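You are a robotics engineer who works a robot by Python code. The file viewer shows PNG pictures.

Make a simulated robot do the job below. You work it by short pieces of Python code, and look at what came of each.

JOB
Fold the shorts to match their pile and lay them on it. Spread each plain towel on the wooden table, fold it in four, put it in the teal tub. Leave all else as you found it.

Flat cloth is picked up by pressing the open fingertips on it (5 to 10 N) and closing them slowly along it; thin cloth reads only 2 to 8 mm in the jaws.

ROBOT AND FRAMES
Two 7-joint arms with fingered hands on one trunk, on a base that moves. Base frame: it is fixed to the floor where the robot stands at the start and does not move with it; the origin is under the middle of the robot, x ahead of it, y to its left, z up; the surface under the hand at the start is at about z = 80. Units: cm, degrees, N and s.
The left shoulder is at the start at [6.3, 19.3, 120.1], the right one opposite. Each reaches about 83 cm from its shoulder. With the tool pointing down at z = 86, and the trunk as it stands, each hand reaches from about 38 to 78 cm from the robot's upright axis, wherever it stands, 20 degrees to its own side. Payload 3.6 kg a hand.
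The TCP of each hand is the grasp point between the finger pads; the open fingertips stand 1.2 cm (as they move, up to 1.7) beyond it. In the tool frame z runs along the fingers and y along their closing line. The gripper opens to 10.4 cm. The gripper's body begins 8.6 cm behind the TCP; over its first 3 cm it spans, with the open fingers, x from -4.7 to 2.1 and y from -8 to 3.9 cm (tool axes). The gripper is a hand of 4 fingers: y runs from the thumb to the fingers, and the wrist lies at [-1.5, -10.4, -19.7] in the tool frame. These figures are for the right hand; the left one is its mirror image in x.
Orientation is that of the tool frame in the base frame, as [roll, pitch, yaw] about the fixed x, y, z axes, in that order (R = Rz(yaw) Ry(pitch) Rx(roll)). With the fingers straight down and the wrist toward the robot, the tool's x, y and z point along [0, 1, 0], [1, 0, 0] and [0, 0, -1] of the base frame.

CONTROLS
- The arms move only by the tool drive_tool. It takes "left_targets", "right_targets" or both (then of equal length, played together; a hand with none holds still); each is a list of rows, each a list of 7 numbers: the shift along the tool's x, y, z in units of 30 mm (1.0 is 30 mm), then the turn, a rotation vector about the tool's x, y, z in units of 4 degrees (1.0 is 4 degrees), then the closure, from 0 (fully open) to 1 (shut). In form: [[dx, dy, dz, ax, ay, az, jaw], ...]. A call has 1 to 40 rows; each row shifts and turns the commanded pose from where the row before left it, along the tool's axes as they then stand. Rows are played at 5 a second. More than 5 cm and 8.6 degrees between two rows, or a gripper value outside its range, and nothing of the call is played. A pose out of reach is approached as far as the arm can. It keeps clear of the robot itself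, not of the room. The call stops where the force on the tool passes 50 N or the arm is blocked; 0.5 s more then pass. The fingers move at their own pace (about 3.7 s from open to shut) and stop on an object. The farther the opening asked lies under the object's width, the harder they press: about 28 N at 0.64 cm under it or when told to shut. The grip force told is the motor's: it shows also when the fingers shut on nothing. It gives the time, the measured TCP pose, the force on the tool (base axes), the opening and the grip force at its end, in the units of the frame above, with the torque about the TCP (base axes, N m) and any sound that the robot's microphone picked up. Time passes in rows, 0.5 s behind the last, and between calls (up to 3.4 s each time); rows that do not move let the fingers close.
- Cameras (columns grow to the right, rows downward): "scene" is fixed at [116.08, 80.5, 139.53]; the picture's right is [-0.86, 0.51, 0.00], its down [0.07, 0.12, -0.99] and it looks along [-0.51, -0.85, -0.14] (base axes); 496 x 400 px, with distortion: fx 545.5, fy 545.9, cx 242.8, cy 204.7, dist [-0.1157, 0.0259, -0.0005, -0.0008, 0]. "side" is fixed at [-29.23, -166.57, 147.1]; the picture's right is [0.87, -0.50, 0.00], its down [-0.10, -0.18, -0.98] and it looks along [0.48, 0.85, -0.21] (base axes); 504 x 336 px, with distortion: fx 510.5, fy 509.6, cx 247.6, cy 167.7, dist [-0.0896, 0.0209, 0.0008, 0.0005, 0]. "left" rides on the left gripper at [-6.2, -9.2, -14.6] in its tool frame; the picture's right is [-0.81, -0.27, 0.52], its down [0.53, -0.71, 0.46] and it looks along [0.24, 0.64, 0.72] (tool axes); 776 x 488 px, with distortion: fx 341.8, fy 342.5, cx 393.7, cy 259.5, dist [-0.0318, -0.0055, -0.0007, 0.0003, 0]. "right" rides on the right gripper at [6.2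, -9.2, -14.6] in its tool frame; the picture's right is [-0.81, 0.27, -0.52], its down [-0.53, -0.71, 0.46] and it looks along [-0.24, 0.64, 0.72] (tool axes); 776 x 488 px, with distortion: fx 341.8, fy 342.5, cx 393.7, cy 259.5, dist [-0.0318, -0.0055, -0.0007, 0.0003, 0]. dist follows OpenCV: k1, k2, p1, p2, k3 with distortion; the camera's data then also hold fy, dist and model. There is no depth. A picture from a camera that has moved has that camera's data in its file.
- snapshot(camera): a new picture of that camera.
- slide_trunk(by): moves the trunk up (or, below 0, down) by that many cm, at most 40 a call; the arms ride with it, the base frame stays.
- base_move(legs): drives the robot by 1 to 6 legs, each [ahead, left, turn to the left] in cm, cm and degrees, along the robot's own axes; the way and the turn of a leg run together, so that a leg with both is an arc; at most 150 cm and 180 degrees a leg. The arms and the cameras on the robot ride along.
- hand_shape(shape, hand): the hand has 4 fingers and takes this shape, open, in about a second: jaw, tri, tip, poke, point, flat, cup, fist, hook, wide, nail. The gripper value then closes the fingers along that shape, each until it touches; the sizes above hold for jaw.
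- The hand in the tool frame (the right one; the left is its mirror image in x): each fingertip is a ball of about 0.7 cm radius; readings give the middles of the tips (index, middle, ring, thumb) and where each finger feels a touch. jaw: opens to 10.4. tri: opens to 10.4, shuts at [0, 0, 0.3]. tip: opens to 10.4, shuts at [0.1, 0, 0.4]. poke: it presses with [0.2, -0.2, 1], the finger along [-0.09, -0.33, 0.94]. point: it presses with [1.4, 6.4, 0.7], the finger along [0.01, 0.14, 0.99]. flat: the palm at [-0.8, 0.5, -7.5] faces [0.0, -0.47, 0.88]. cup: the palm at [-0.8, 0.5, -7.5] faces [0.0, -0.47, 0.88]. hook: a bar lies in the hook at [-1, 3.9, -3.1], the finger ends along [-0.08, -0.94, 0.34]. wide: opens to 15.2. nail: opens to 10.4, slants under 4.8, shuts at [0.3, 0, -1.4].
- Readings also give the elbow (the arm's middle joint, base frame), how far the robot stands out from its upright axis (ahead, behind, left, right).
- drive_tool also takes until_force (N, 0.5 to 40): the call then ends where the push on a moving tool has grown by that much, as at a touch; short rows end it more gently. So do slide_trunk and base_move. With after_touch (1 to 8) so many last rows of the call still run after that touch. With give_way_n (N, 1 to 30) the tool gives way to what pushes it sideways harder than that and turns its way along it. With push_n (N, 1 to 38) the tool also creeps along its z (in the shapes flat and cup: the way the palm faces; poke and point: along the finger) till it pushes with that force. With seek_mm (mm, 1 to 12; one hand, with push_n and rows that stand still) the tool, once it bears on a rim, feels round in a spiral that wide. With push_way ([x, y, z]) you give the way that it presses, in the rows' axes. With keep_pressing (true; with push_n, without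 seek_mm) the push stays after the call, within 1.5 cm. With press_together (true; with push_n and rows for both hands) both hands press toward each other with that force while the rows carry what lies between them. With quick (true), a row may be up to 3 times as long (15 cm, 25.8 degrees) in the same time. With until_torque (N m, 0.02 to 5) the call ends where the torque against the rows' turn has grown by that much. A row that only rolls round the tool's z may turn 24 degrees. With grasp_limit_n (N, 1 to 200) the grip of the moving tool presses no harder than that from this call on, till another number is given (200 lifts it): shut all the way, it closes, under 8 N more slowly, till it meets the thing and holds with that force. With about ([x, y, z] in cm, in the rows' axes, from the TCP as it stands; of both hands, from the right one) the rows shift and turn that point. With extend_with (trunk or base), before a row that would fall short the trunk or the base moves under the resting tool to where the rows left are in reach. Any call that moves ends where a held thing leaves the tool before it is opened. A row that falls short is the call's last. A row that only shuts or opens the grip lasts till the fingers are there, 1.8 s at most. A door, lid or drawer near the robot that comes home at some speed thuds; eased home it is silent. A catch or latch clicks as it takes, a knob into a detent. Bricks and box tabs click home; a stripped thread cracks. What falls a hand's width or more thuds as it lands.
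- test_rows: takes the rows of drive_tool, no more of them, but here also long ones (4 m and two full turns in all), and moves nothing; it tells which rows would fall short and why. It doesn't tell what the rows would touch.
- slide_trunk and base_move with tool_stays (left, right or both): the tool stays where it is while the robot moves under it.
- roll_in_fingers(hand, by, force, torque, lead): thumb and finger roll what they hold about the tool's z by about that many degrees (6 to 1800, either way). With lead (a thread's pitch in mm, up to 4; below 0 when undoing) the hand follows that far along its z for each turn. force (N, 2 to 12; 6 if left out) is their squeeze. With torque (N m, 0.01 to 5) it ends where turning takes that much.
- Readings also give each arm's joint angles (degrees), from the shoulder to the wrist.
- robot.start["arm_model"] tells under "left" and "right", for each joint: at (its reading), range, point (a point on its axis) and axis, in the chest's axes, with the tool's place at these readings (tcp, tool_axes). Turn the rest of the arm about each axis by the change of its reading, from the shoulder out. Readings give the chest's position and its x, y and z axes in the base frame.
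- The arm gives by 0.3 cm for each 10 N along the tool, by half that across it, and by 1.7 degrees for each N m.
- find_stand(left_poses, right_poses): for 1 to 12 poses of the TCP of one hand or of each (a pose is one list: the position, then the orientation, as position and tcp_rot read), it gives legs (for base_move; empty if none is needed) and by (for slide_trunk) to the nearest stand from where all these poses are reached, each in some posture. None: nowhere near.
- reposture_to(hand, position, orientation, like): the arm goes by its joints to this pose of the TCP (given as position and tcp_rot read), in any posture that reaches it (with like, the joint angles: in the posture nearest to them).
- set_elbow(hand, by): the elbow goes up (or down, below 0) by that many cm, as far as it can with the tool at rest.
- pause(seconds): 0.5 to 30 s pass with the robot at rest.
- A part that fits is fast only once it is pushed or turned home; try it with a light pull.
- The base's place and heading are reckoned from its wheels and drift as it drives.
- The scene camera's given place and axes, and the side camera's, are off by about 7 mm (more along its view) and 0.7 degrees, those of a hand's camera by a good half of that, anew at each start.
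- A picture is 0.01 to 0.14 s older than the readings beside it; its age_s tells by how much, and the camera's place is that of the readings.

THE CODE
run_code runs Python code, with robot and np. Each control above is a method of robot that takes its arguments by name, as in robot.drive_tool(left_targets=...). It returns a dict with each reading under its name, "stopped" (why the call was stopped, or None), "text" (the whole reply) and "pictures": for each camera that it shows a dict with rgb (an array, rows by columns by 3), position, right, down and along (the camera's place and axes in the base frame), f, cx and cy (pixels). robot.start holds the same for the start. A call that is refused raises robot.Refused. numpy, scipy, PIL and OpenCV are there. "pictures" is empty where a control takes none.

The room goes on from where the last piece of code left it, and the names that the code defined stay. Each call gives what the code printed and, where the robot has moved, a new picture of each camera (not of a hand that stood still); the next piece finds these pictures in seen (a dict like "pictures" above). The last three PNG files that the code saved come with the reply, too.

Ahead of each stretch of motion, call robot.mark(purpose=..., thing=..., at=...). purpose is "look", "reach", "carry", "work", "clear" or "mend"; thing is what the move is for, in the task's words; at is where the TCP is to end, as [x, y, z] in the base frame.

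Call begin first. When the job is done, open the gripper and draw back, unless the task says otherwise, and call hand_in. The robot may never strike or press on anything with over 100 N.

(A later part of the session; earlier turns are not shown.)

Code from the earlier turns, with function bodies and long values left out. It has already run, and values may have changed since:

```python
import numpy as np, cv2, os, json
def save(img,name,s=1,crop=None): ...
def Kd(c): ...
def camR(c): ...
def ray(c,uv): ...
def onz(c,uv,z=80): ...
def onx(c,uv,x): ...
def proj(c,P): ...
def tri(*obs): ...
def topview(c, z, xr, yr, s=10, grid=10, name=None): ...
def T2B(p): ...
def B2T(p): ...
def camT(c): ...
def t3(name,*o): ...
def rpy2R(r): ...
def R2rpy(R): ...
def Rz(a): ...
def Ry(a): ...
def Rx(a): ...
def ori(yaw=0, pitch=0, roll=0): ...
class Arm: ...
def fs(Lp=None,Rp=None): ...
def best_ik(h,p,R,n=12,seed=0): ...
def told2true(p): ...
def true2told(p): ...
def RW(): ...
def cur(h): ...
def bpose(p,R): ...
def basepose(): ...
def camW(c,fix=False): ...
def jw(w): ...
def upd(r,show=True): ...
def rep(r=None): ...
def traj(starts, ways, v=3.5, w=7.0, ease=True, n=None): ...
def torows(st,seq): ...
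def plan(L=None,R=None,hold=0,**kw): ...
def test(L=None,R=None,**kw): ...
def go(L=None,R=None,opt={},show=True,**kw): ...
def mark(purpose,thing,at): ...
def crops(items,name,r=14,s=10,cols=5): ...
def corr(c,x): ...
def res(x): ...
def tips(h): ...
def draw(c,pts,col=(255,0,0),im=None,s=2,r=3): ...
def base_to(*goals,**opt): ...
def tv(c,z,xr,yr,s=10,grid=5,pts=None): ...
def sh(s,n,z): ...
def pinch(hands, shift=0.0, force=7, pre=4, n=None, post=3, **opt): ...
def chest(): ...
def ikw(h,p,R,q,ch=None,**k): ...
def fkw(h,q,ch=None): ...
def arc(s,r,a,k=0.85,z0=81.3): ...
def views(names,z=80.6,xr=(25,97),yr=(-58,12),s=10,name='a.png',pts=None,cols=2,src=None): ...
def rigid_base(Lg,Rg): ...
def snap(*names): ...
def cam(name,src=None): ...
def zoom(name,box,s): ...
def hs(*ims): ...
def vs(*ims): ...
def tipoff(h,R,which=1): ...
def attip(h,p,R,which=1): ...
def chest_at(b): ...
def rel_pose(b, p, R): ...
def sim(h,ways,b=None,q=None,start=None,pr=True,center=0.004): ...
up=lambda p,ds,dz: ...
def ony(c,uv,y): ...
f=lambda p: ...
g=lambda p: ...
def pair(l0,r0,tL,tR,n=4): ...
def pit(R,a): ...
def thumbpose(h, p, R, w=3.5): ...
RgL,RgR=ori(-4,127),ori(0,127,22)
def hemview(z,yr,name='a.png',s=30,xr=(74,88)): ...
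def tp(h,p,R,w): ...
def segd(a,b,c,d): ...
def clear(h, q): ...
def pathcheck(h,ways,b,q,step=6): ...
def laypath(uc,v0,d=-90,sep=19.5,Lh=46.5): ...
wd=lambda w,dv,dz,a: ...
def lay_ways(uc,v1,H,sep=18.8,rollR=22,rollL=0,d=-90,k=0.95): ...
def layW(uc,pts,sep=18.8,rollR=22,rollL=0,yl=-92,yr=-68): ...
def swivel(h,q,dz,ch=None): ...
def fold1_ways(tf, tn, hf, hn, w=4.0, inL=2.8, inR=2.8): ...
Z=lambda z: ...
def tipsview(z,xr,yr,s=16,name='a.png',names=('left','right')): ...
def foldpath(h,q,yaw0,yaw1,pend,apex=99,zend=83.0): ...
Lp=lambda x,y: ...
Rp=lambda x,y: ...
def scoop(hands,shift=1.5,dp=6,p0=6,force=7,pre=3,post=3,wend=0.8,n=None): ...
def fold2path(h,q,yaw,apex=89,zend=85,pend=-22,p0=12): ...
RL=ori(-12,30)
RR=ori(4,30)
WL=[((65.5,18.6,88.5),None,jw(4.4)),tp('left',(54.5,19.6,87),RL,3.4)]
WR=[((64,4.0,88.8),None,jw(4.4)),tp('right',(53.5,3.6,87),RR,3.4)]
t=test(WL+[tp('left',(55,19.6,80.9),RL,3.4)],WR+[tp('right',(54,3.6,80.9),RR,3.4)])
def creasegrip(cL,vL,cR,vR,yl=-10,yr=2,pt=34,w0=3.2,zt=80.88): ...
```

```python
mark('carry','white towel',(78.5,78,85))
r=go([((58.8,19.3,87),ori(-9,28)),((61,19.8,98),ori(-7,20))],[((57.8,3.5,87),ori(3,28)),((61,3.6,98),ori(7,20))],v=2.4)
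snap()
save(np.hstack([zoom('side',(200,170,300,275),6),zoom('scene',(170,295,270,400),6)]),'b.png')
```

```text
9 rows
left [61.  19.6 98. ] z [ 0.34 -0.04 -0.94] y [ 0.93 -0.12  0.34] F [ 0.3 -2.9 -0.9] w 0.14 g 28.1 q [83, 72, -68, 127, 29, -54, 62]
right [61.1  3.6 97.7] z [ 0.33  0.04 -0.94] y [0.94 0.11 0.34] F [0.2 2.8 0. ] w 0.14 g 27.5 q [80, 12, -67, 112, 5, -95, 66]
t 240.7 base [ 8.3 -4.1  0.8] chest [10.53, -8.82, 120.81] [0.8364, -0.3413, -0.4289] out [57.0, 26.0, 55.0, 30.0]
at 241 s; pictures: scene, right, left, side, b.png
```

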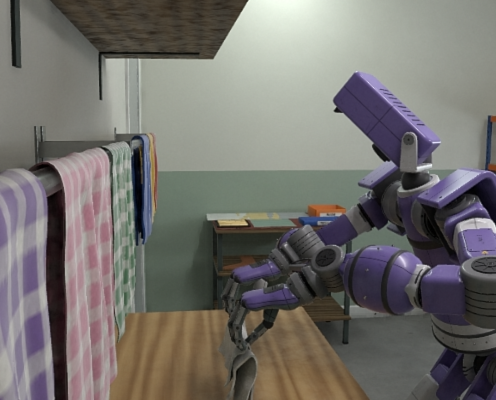

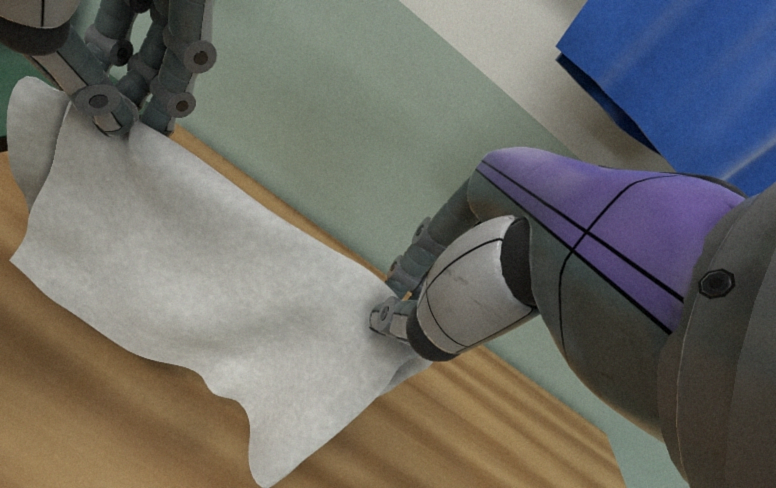

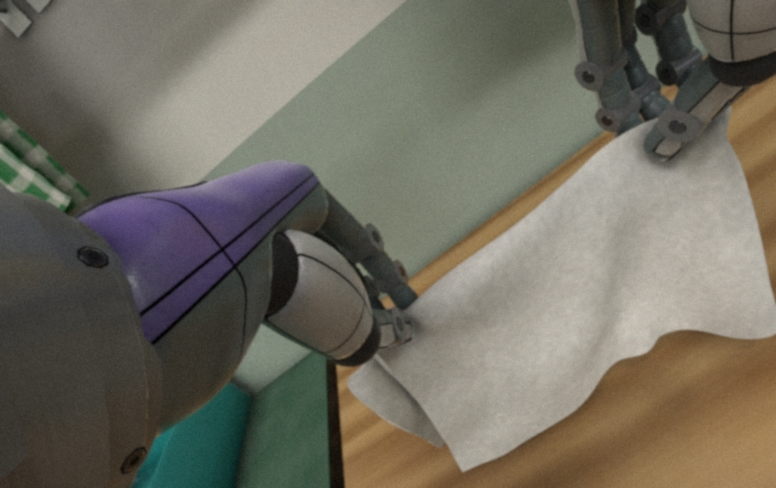

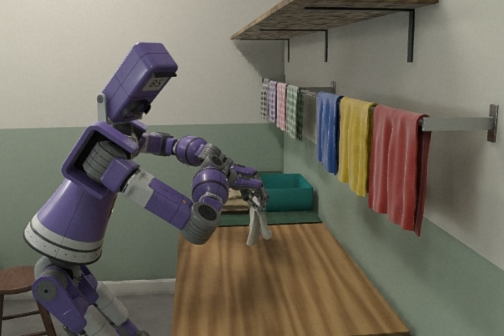

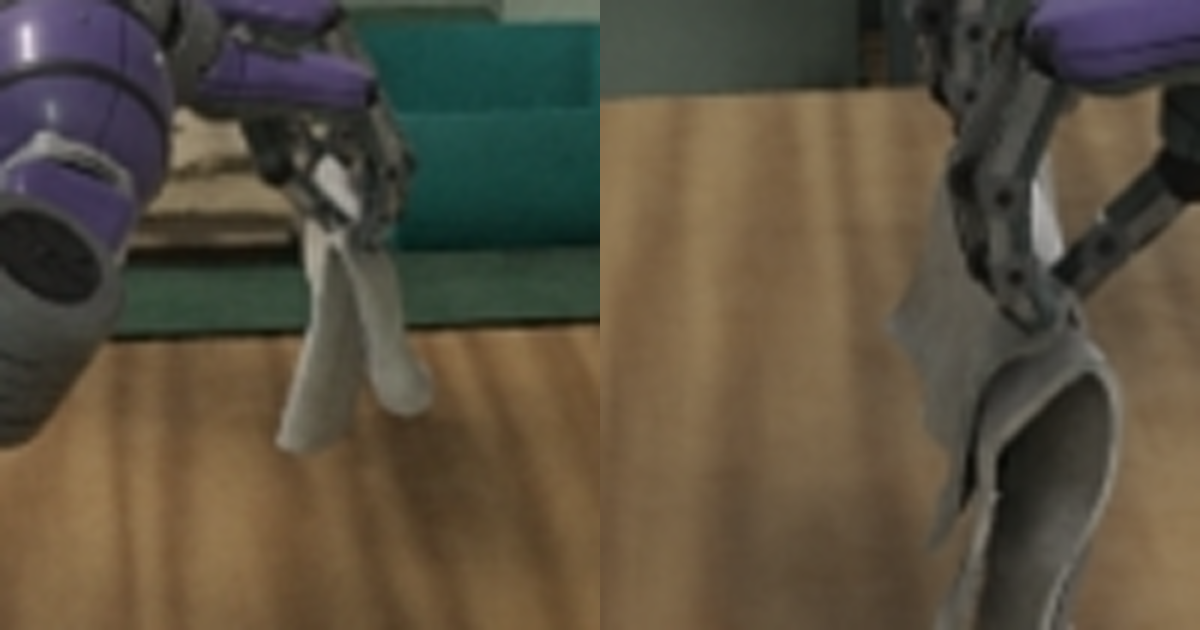

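```python
WL=[((62.5,13.7,107),ori(-7,32))]; WR=[((62.5,-1.85,106.8),ori(7,32))]
b=(18,60.2,0)
def tubways(vl,vr,pts,yl=-7,yr=7):
    return [((u,vl,z),ori(yl,p)) for u,z,p in pts],[((u,vr,z),ori(yr,p)) for u,z,p in pts]
TL,TR=tubways(77.9,62.3,[(76,106,40),(84,97,25),(84,93,18),(78.5,84.5,0)])
qL,_=sim('left',WL); qR,_=sim('right',WR)
sim('left',TL,b=b,q=qL); sim('right',TR,b=b,q=qR)
t=test(WL,WR)
if 'every row' in t['text']:
    r=go(WL,WR,v=3,show=False)
    r=base_to((8.6,55,0),b)
    snap()
    views(['left','right'],z=91.6,xr=(60,97),yr=(48,92),s=18,pts=[(71,55.3),(71,85.2),(91.3,55.3),(91.3,85.2)])
```

```text
left [ 62.  14. 107.] q [88, 63, -63, 134, 21, -65, 68] err 0.0 elbow [ 29.  42. 114.]
  right [ 62.  -2. 107.] q [84, 22, -63, 124, 3, -95, 63] err 0.0 elbow [ 42. -32. 106.]
  left [ 76.  78. 106.] q [83, 62, -64, 128, 6, -58, 73] err 0.0 elbow [ 40. 106. 112.]
  left [84. 78. 97.] q [88, 48, -70, 100, 23, -49, 60] err 0.0 elbow [ 45. 101. 110.]
  left [84. 78. 93.] q [89, 46, -73, 94, 29, -49, 55] err 0.0 elbow [ 46. 100. 110.]
  left [78. 78. 84.] q [87, 44, -78, 90, 43, -55, 49] err 0.0 elbow [ 46.  99. 109.]
  right [ 76.  62. 106.] q [83, 23, -66, 118, -7, -84, 66] err 0.0 elbow [ 50.  31. 105.]
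  right [84. 62. 97.] q [85, 17, -65, 91, 8, -68, 61] err 0.0 elbow [ 52.  34. 105.]
  right [84. 62. 93.] q [84, 15, -66, 84, 13, -67, 58] err 0.0 elbow [ 52.  35. 105.]
  right [78. 62. 84.] q [81, 13, -67, 79, 25, -72, 54] err 0.0 elbow [ 51.  36. 103.]
5 rows: every row is in reach
left fingertips at the last pose, as now bent (base frame): [[63.5, -13.2, 107.0], [64.3, -11.5, 107.1], [64.6, -9.7, 107.0], [62.6, -11.7, 106.6]]
right fingertips at the last pose, as now bent (base frame): [[58.0, -26.2, 107.0], [57.1, -27.6, 106.9], [56.0, -29.1, 106.9], [56.5, -25.9, 106.5]]
left [ 72.1  76.4 106.9] z [ 0.53 -0.07 -0.85] y [ 0.84 -0.11  0.53] F [ 0.2 -0.  -1. ] w 0.1 g 27.5 q [89, 64, -65, 134, 21, -66, 69]
right [ 71.9  60.7 106.7] z [ 0.53  0.05 -0.85] y [0.84 0.09 0.53] F [ 0.2  0.7 -0.1] w 0.09 g 27.7 q [85, 22, -64, 124, 3, -96, 64]
t 251.0 base [17.6 59.2  0.4] chest [44.02, 45.51, 120.77] [0.8318, -0.3507, -0.4302] out [57.0, 26.0, 53.0, 35.0]
at 251 s; pictures: scene, right, left, side, a.png
```

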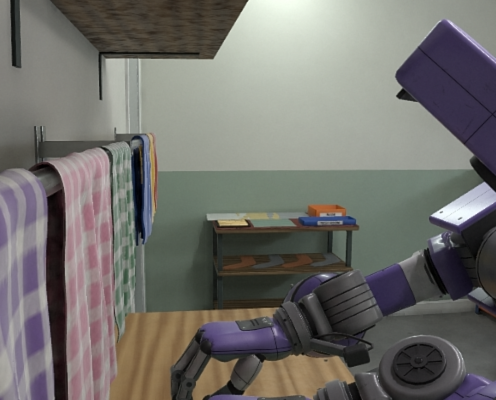

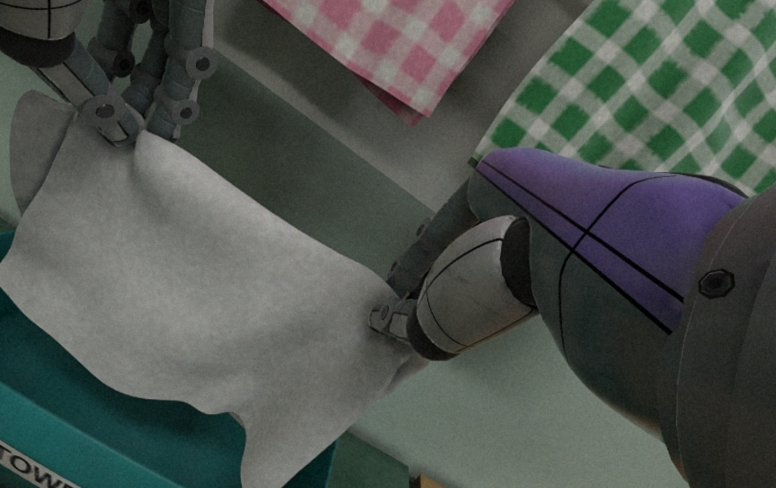

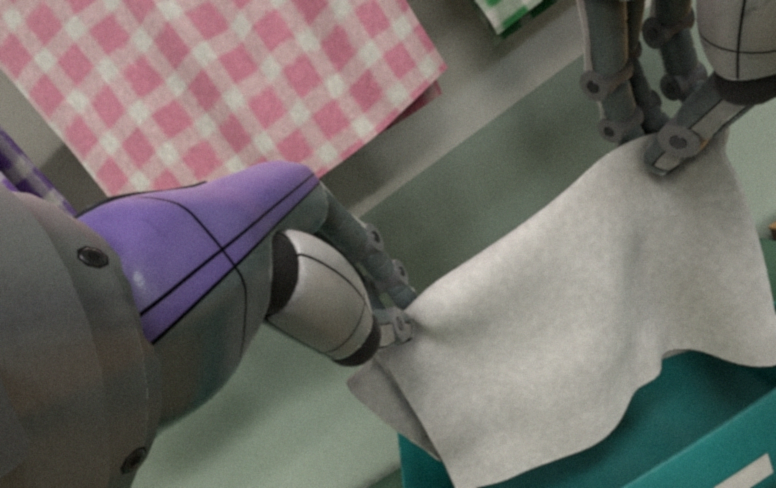

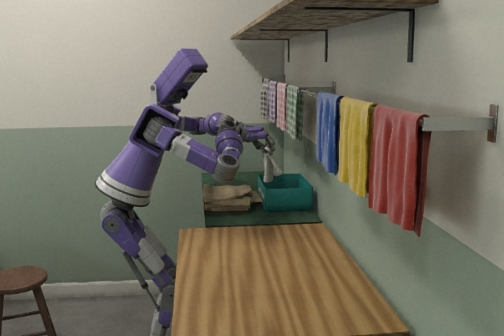

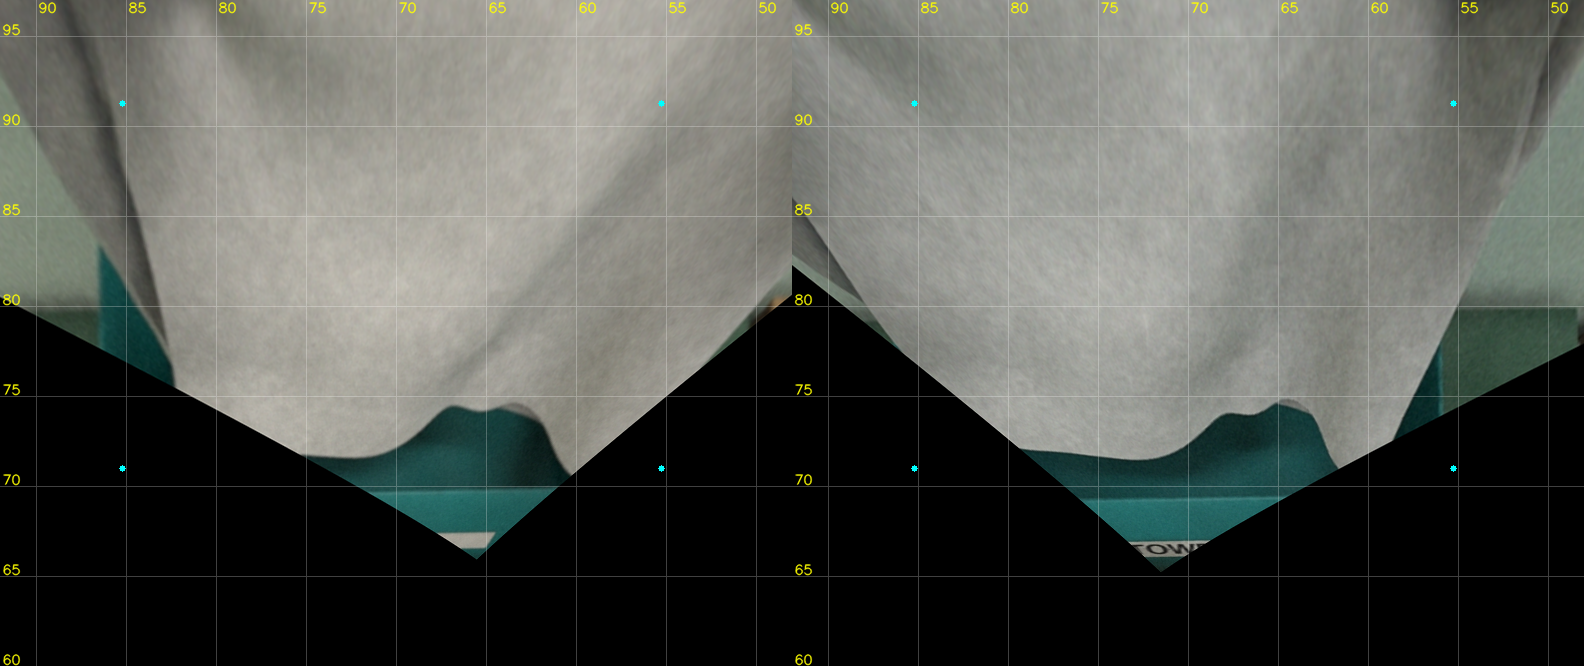

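```python
cl,cr=cam('left'),cam('right')
print('pink',tri((cl,(445,66)),(cr,(428,117))),'green',tri((cl,(497,35)),(cr,(472,162))))
TL,TR=tubways(78.4,62.8,[(76,106,45),(79,101.5,48),(83.5,98.3,42),(87.5,96.3,36)])
t=test(TL,TR,v=2.2)
if 'every row' in t['text']:
    mark('carry','white towel',(76.5,78.4,84.5))
    r=go(TL,TR,v=2.2)
    snap()
    save(np.hstack([zoom('side',(220,115,320,225),7)]),'b.png')
```

```text
pink (array([ 79.7,  65.3, 116.4]), [0.12, 0.12]) green (array([ 81.1,  61. , 116. ]), [0.14, 0.14])
11 rows: every row is in reach
left fingertips at the last pose, as now bent (base frame): [[111.8, 36.3, 96.6], [112.6, 38.0, 96.6], [112.9, 39.8, 96.4], [111.0, 37.7, 96.0]]
right fingertips at the last pose, as now bent (base frame): [[106.4, 23.4, 96.6], [105.6, 22.1, 96.4], [104.5, 20.5, 96.5], [105.0, 23.8, 96.0]]
11 rows
left [87.5 78.3 96.3] z [ 0.59 -0.07 -0.81] y [ 0.8  -0.1   0.59] F [-0.1  0.3 -0.9] w 0.09 g 28.1 q [85, 47, -72, 92, 3, -37, 73]
right [87.5 62.7 96.4] z [ 0.59  0.07 -0.81] y [0.8  0.1  0.59] F [0.4 0.4 0.1] w 0.03 g 27.8 q [85, 15, -71, 82, -7, -58, 72]
t 256.0 base [17.6 59.2  0.4] chest [43.98, 45.49, 120.71] [0.8318, -0.3505, -0.4305] out [72.0, 26.0, 48.0, 32.0]
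at 256 s; pictures: scene, right, left, side, b.png
```

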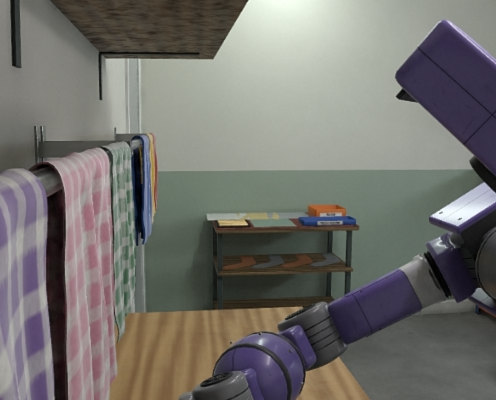

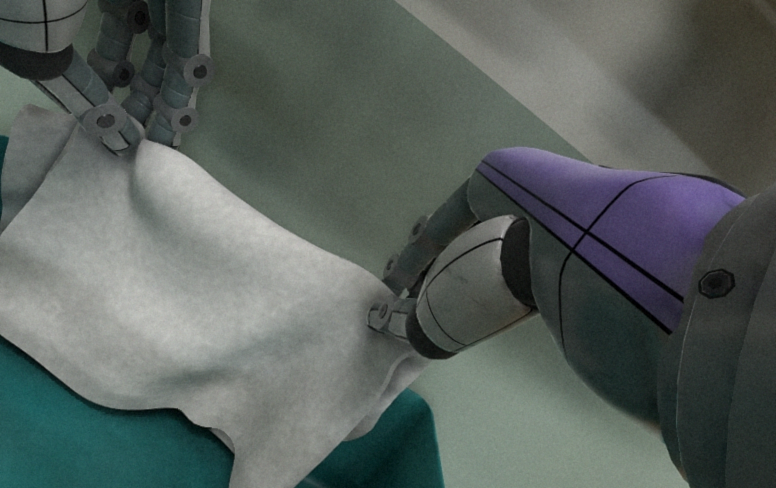

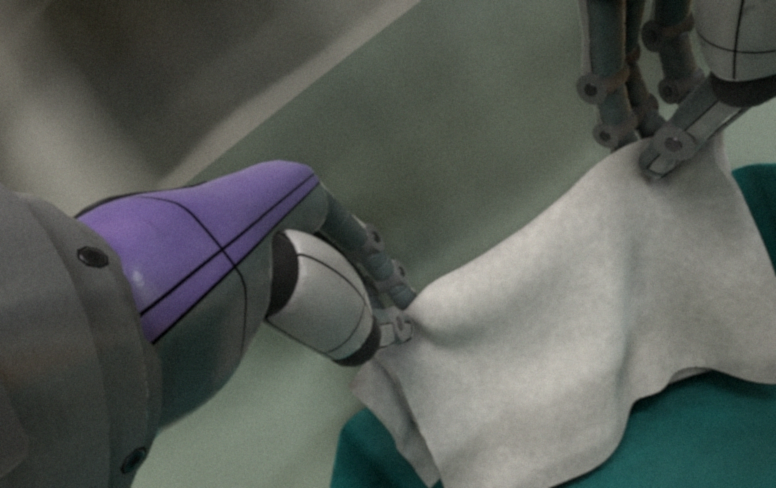

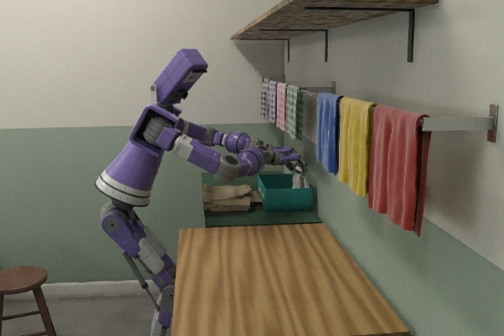

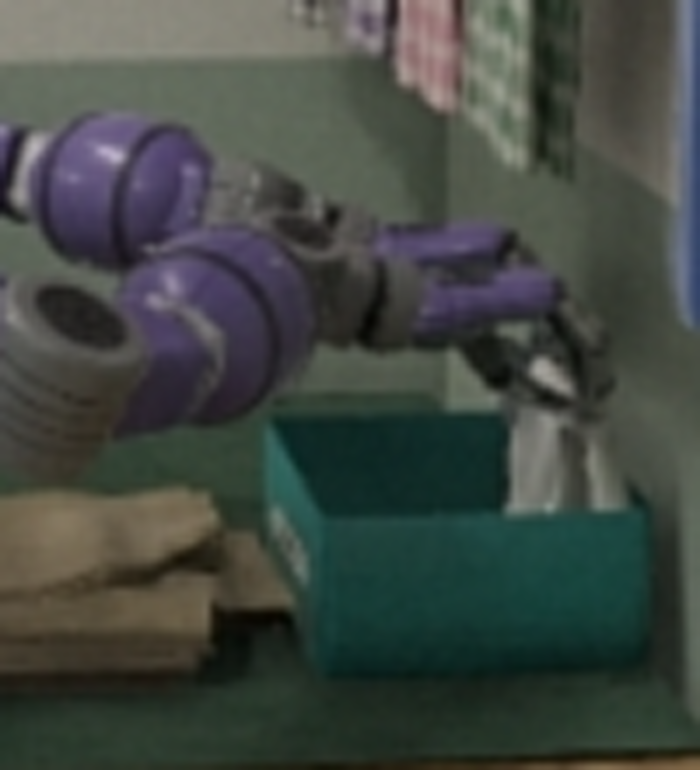

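```python
cl,cr=cam('left'),cam('right')
print(tri((cl,(633,402)),(cr,(178,408))),tri((cl,(712,367)),(cr,(232,445))))
TL,TR=tubways(78.4,62.8,[(87.2,94.3,33),(84.5,91,22),(80.3,87.2,6),(76.5,84.5,-6)])
t=test(TL,TR,v=1.5,w=4)
if 'every row' in t['text']:
    r=go(TL,TR,v=1.5,w=4)
    snap()
    views(['left','right'],z=82.5,xr=(64,94),yr=(52,90),s=20,pts=np.vstack([tips('left'),tips('right')]))
```

```text
(array([88.3, 69.8, 83.7]), [0.11, 0.11]) (array([86.1, 66. , 85.5]), [0.02, 0.02])
13 rows: every row is in reach
left fingertips at the last pose, as now bent (base frame): [[101.5, 40.9, 83.9], [102.4, 42.5, 84.0], [102.8, 44.3, 84.4], [100.8, 42.2, 84.5]]
right fingertips at the last pose, as now bent (base frame): [[96.1, 28.0, 83.9], [95.4, 26.4, 84.0], [94.4, 24.8, 84.5], [94.8, 28.3, 84.5]]
13 rows
left [76.4 78.5 84.6] z [-0.11  0.02 -0.99] y [ 0.99 -0.12 -0.11] F [ 0.3 -0.1 -0.2] w 0.09 g 27.7 q [95, 46, -87, 90, 53, -56, 47]
right [76.5 62.8 84.5] z [-0.11 -0.02 -0.99] y [ 0.99  0.12 -0.11] F [0.2 0.4 0.2] w 0.02 g 27.8 q [84, 11, -70, 77, 32, -76, 54]
t 259.5 base [17.7 59.2  0.4] chest [43.97, 45.5, 120.73] [0.8319, -0.3505, -0.4301] out [64.0, 26.0, 46.0, 30.0]
at 260 s; pictures: scene, right, left, side, a.png
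```

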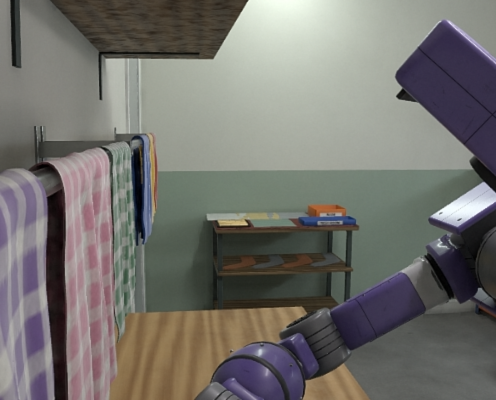

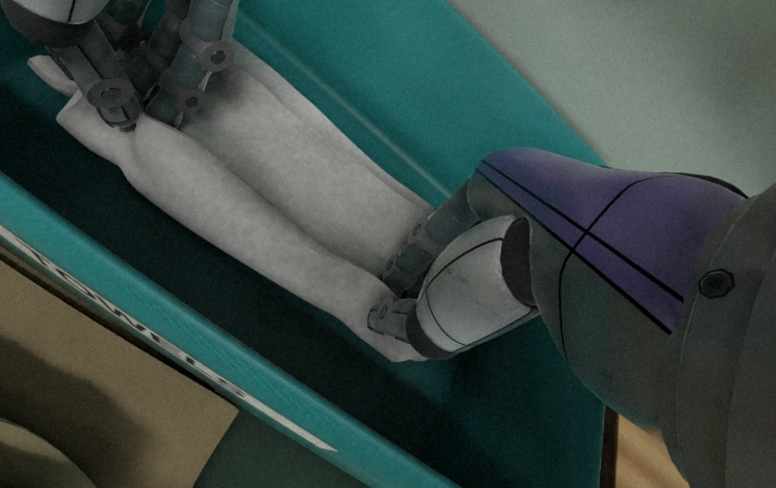

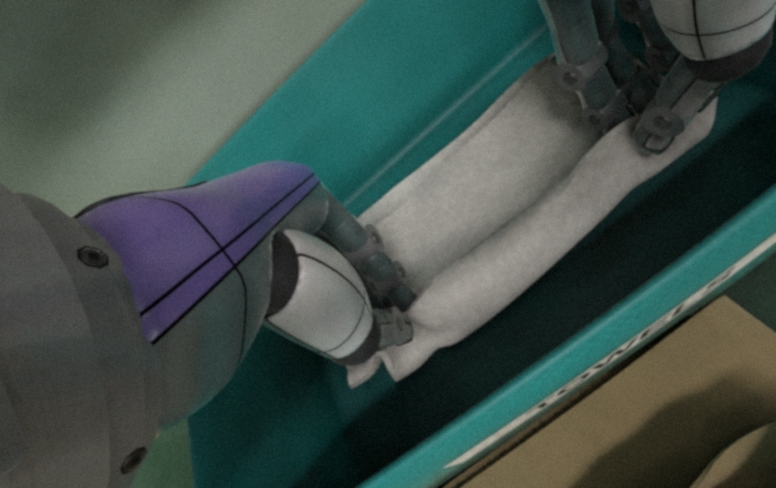

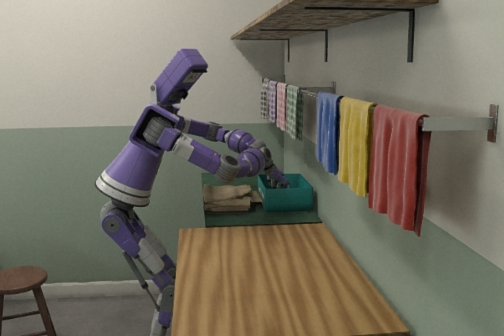

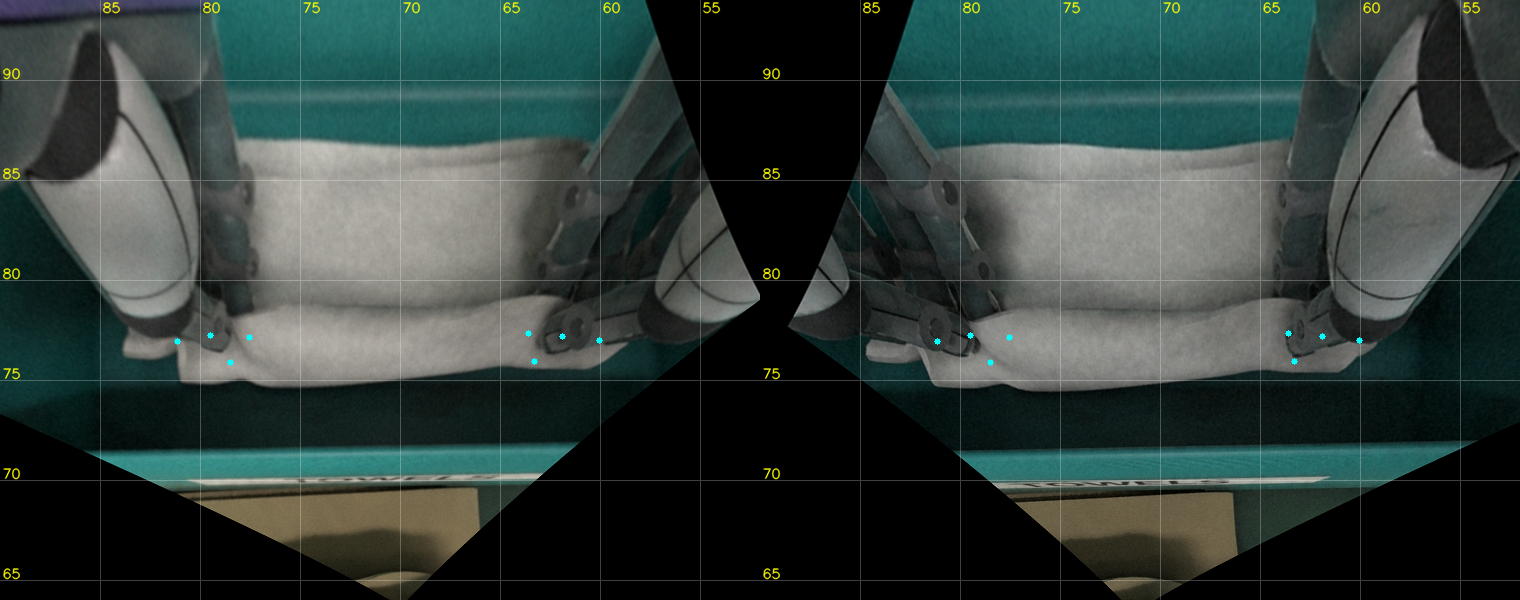

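```python
mark('clear','white towel',(72,78,102))
WL=[((76.6,78.4,84.7),None,jw(1.2)),((76.5,78.4,86),None,jw(2.6)),((76.5,78.4,93),ori(-7,-2),jw(3.3)),((74,78.4,101),ori(-7,5),jw(3.5))]
WR=[((76.6,62.8,84.7),None,jw(1.2)),((76.5,62.8,86),None,jw(2.6)),((76.5,62.8,93),ori(7,-2),jw(3.3)),((74,62.4,101),ori(7,5),jw(3.5))]
r=go(WL[:2],WR[:2],n=5,ease=False,show=False)
r=go(WL[2:],WR[2:],v=3.5)
snap()
views(['left','right'],z=83.5,xr=(64,94),yr=(52,90),s=20)
```

```text
6 rows
left [ 74.   78.5 101. ] z [ 0.09 -0.01 -1.  ] y [ 0.99 -0.13  0.09] F [ 0.4  0.4 -0.5] w 3.38 g 0.1 q [108, 57, -81, 113, 55, -67, 53]
right [ 74.   62.4 101. ] z [ 0.09  0.01 -1.  ] y [0.99 0.12 0.09] F [0.  0.  0.2] w 3.42 g 0.1 q [94, 17, -65, 102, 33, -94, 62]
t 262.7 base [17.6 59.2  0.4] chest [43.97, 45.5, 120.74] [0.832, -0.3506, -0.43] out [62.0, 26.0, 51.0, 32.0]
at 263 s; pictures: scene, right, left, side, a.png
```

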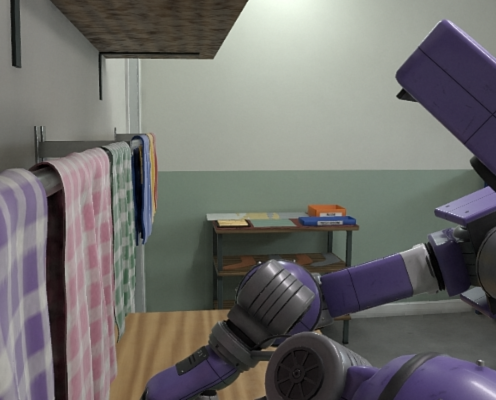

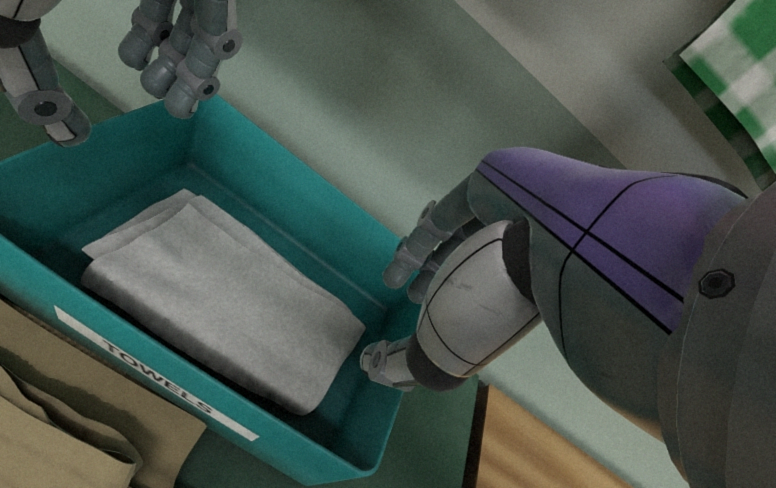

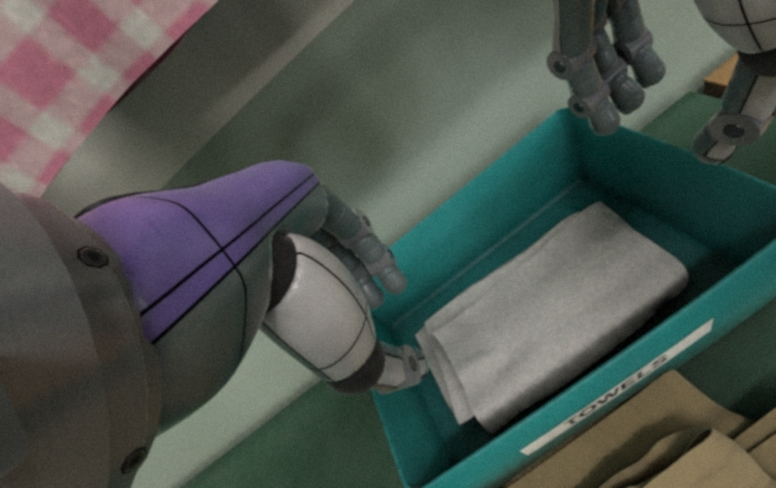

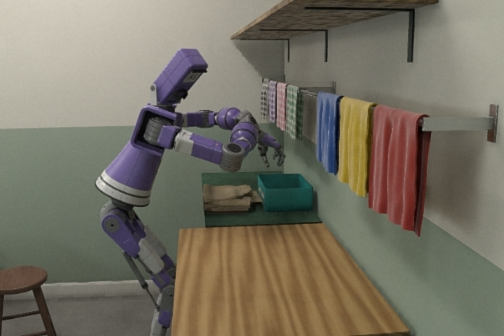

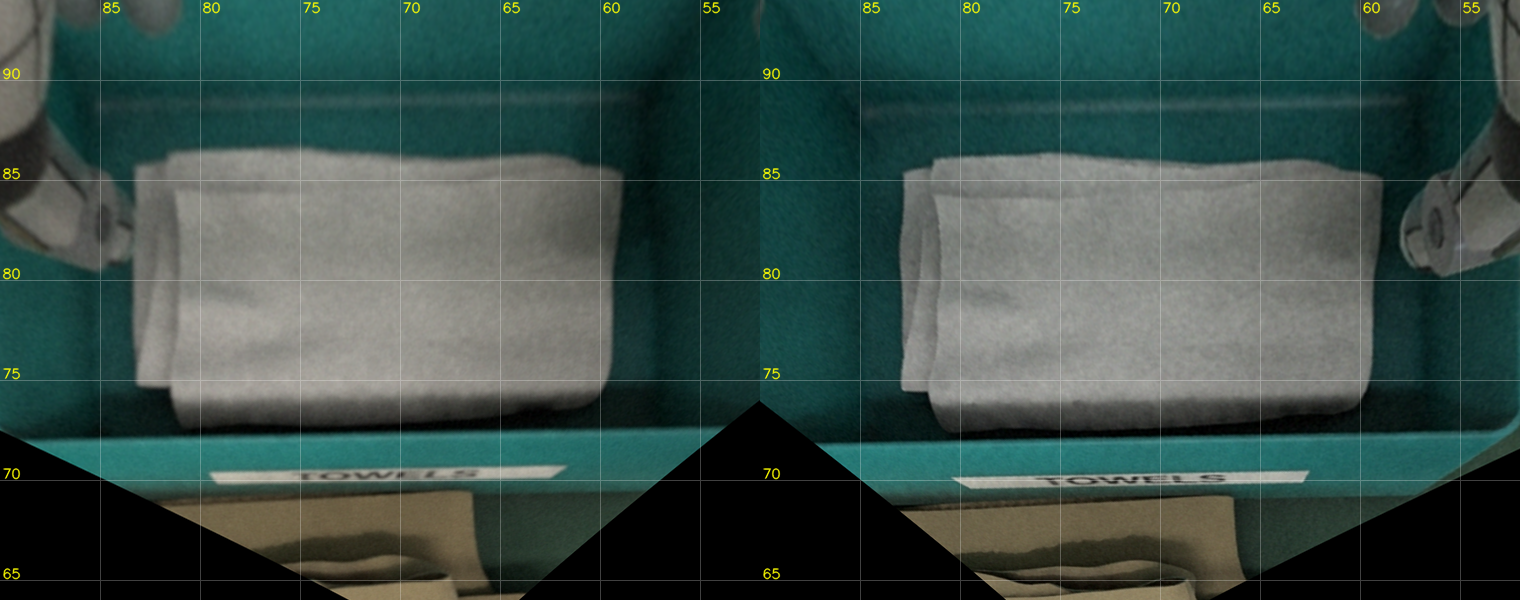

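```python
vc=-8.3
mark('reach','blue towel',(82,vc+9.4,116))
r=base_to((8.6,53,0),(8.8,15,0),(16,vc,0))
print(r['stopped'])
u0,v0,h0=basepose()
WL=[((72,vc+10.5,106),ori(-14,60),jw(3.5)),((72.5,vc+9.5,112.5),ori(-6,125),jw(3.5))]
WR=[((72,vc-10.5,106),ori(14,60),jw(3.5)),((72.5,vc-9.5,112.5),ori(6,125),jw(3.5))]
t=test(WL,WR,v=4,w=8)
sim('left',WL); sim('right',WR)
```

```text
left [ 72.2  11.2 101. ] z [ 0.09 -0.01 -1.  ] y [ 0.99 -0.14  0.09] F [ 0.2 -0.  -0.3] w 3.38 g 0.1 q [108, 57, -81, 113, 55, -67, 53]
right [ 72.1  -4.9 101. ] z [ 0.09  0.01 -1.  ] y [0.99 0.11 0.09] F [ 0.4 -0.2  0. ] w 3.42 g 0.1 q [94, 17, -65, 102, 34, -94, 61]
t 269.9 base [15.8 -7.1 -0.4] chest [15.9, -14.95, 120.74] [0.8272, -0.3614, -0.4301] out [62.0, 26.0, 51.0, 32.0]
None
17 rows: every row is in reach
left fingertips at the last pose, as now bent (base frame): [[65.9, -27.4, 114.7], [66.7, -25.9, 114.7], [67.4, -24.3, 114.5], [68.6, -28.2, 110.6]]
right fingertips at the last pose, as now bent (base frame): [[58.8, -44.0, 114.7], [58.3, -45.6, 114.7], [57.5, -47.0, 114.6], [61.2, -45.3, 110.6]]
  left [ 72.   2. 106.] q [80, 55, -78, 129, -35, -59, 96] err 0.0 elbow [ 39.  36. 109.]
  left [ 72.   1. 112.] q [73, 29, -77, 82, -112, -91, 135] err 0.0 elbow [ 44.  24. 101.]
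  right [ 72. -19. 106.] q [68, 55, -63, 128, -34, -51, 89] err 0.0 elbow [ 36. -51. 106.]
  right [ 72. -18. 112.] q [65, 28, -63, 82, -121, -84, 140] err 0.0 elbow [ 41. -39.  98.]
at 270 s; pictures: scene, right, left, side
```

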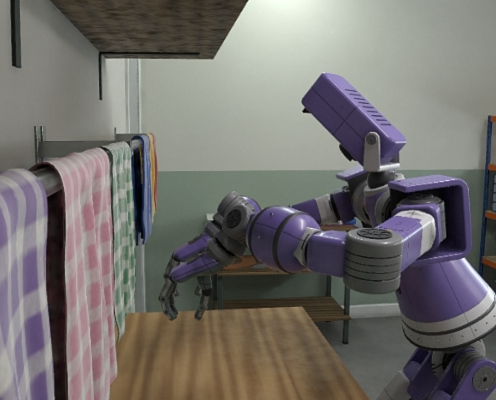

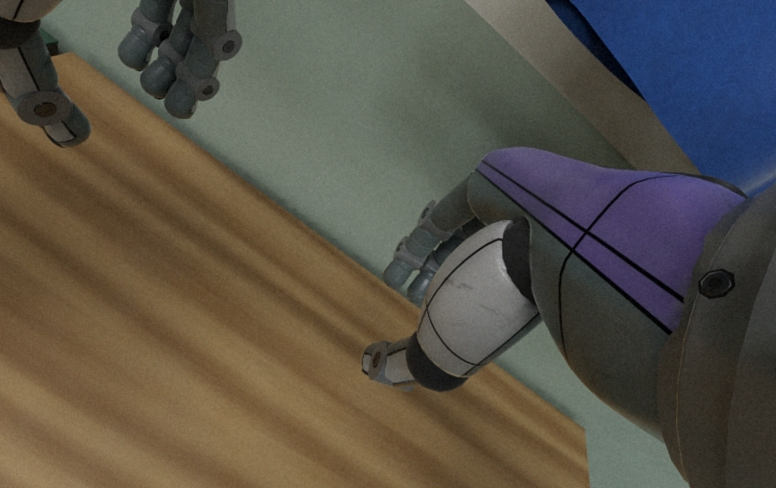

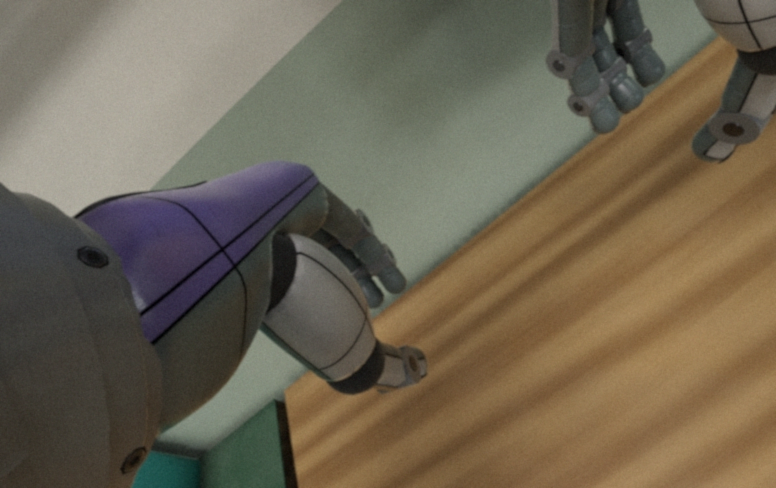

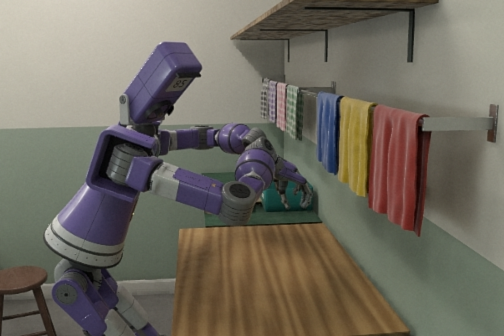

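```python
WL[0]=((72,vc+10.5,107),ori(-16,62),jw(3.5)); WR[0]=((72,vc-10.5,107),ori(16,62),jw(3.5))
t=test(WL,WR,v=4,w=8)
if 'every row' in t['text']:
    r=go(WL,WR,v=4,w=8)
    snap(); hemview(113.9,(-26,10))
```

```text
17 rows: every row is in reach
left fingertips at the last pose, as now bent (base frame): [[65.9, -27.4, 114.7], [66.8, -26.0, 114.7], [67.4, -24.3, 114.5], [68.6, -28.2, 110.6]]
right fingertips at the last pose, as now bent (base frame): [[58.8, -44.0, 114.7], [58.3, -45.6, 114.7], [57.4, -47.0, 114.6], [61.2, -45.4, 110.7]]
17 rows
left [ 72.5   1.2 112.5] z [ 0.81 -0.09  0.57] y [-0.57  0.06  0.82] F [-0.4 -0.2 -0.7] w 3.4 g 0.1 q [72, 29, -76, 82, -113, -91, 135]
right [ 72.4 -17.7 112.6] z [0.82 0.09 0.57] y [-0.57 -0.06  0.82] F [ 0.3 -0.1  1. ] w 3.42 g 0.0 q [62, 27, -59, 82, -124, -81, 142]
t 273.8 base [15.9 -7.1 -0.4] chest [15.87, -14.9, 120.78] [0.8276, -0.3617, -0.4293] out [59.0, 26.0, 39.0, 39.0]
at 274 s; pictures: scene, right, left, side, a.png
```

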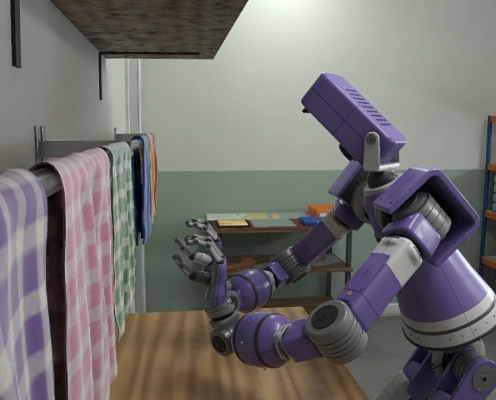

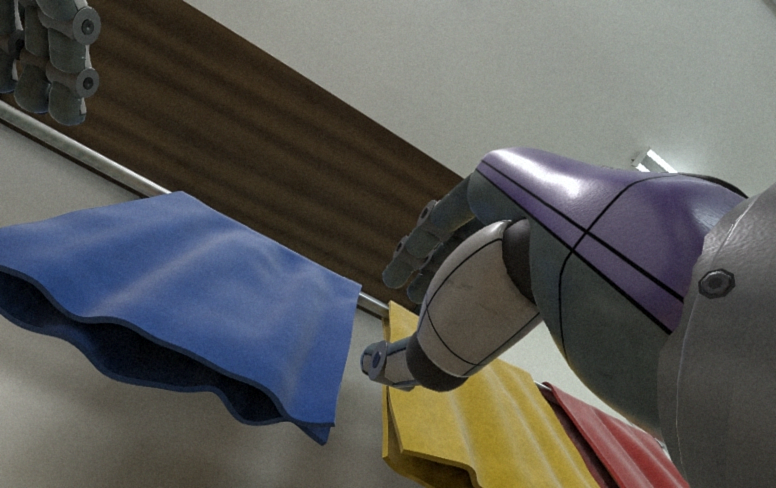

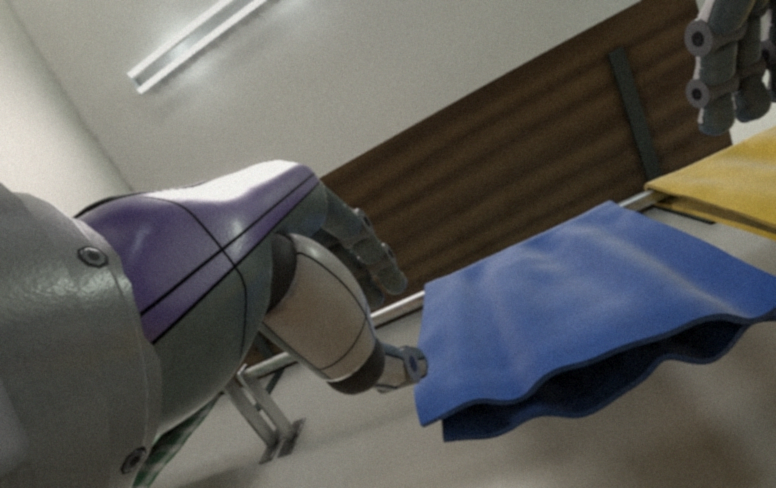

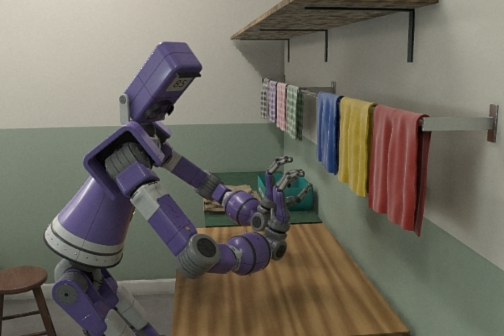

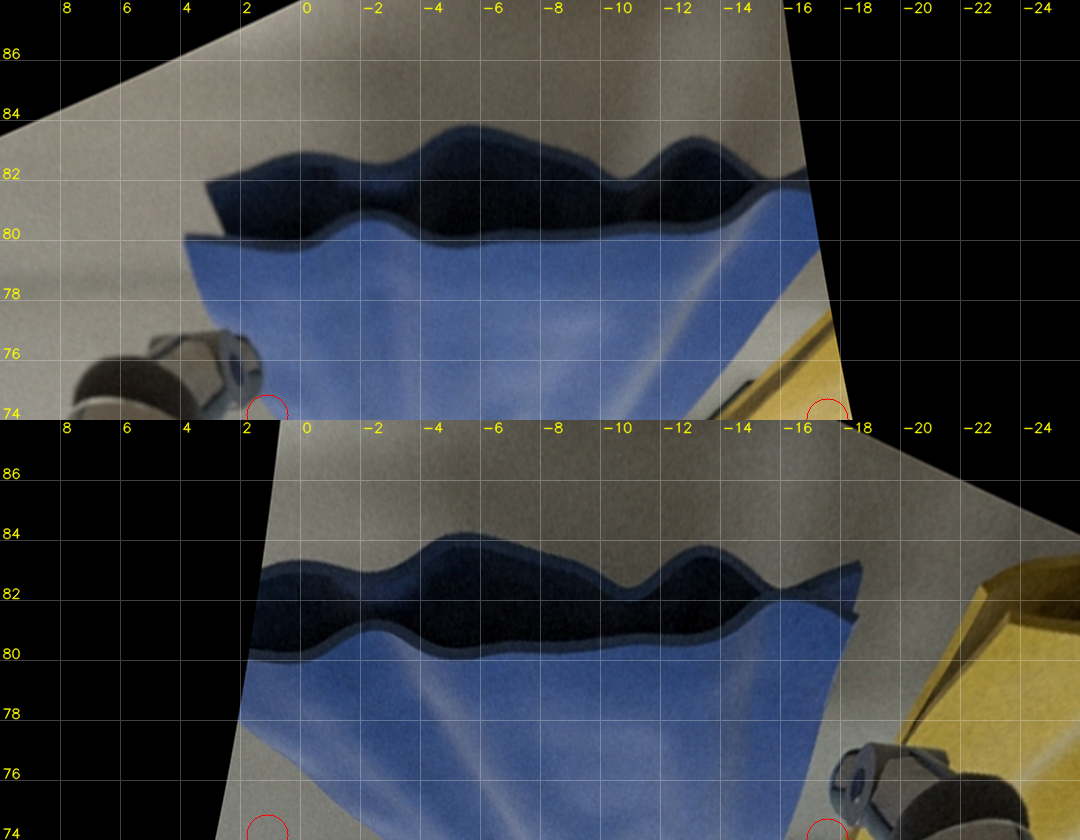

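```python
print(np.round(RgL,2),np.round(RgR,2))
Lt=[(77,3.5,111.3),(79,3.8,111.5),(80,3.5,111.7),(81.2,1.6,112.1),(81.9,1.0,114.6),(82.3,1.2,116.8)]
Rt=[(78.5,-14.2,111.5),(82.1,-13.2,112.2),(82.6,-13.3,114.8),(82.9,-14.7,116.3),(82.7,-15.8,116.7),(82.6,-16.2,116.8)]
WL=[tp('left',p,RgL,3.5) for p in Lt]; WR=[tp('right',p,RgR,3.5) for p in Rt]
t=test(WL,WR,v=1.6,w=5)
def campos(h,p,R): return p+R@np.array([6.2 if h=='right' else -6.2,-9.2,-14.6])
for a,b in zip(WL,WR): print(np.linalg.norm(campos('left',*a[:2])-campos('right',*b[:2])).round(1))
```

```text
[[ 0.07 -0.6   0.8 ]
 [ 1.    0.04 -0.06]
 [ 0.    0.8   0.6 ]] [[-0.3  -0.6   0.74]
 [ 0.93  0.    0.37]
 [-0.23  0.8   0.56]]
14 rows: every row is in reach
left fingertips at the last pose, as now bent (base frame): [[73.4, -30.5, 120.8], [74.1, -29.0, 120.8], [74.7, -27.4, 120.6], [76.2, -31.3, 116.8]]
right fingertips at the last pose, as now bent (base frame): [[67.1, -45.8, 120.6], [66.9, -47.4, 121.0], [66.4, -49.0, 121.2], [69.6, -47.5, 116.8]]
11.9
11.5
11.4
11.1
11.1
11.6
at 274 s; pictures: scene, side
```

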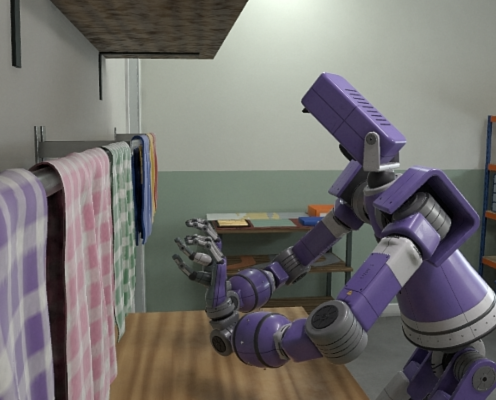

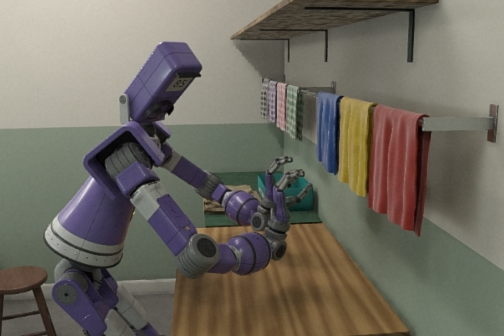

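```python
Lt=[(78.2,0.9,111.4),(81.4,0.6,112.2)]; Rt=[(78.7,-14.6,111.4),(82.1,-13.2,112.2)]
WL=[tp('left',p,RgL,3.5) for p in Lt]; WR=[tp('right',p,RgR,3.5) for p in Rt]
t=test(WL,WR,v=2,w=5)
if 'every row' in t['text']:
    r=go(WL,WR,v=2,w=5)
    snap('left','right'); hemview(113.9,(-26,10)); print(tips('left')[3],tips('right')[3])
```

```text
7 rows: every row is in reach
left fingertips at the last pose, as now bent (base frame): [[72.3, -30.7, 116.2], [73.1, -29.2, 116.2], [73.6, -27.6, 116.0], [75.1, -31.5, 112.2]]
right fingertips at the last pose, as now bent (base frame): [[67.8, -42.8, 116.0], [67.6, -44.5, 116.4], [67.1, -46.0, 116.6], [70.4, -44.6, 112.2]]
7 rows
left [ 79.7   0.8 114. ] z [ 0.8  -0.05  0.6 ] y [-0.6   0.04  0.8 ] F [-0.1 -0.3 -0.7] w 3.4 g 0.2 q [79, 18, -74, 58, -112, -92, 145]
right [ 80.5 -13.4 114.1] z [0.74 0.37 0.56] y [-0.6 -0.   0.8] F [ 0.5 -0.3  1. ] w 3.42 g 0.0 q [79, 18, -66, 52, -132, -82, 165]
t 275.5 base [15.9 -7.1 -0.4] chest [15.9, -14.91, 120.78] [0.8275, -0.3617, -0.4295] out [68.0, 26.0, 34.0, 34.0]
[ 81.45595642   0.69463253 112.13396561] [ 82.20633263 -13.2756344  112.30960867]
at 275 s; pictures: scene, right, left, side, a.png
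```

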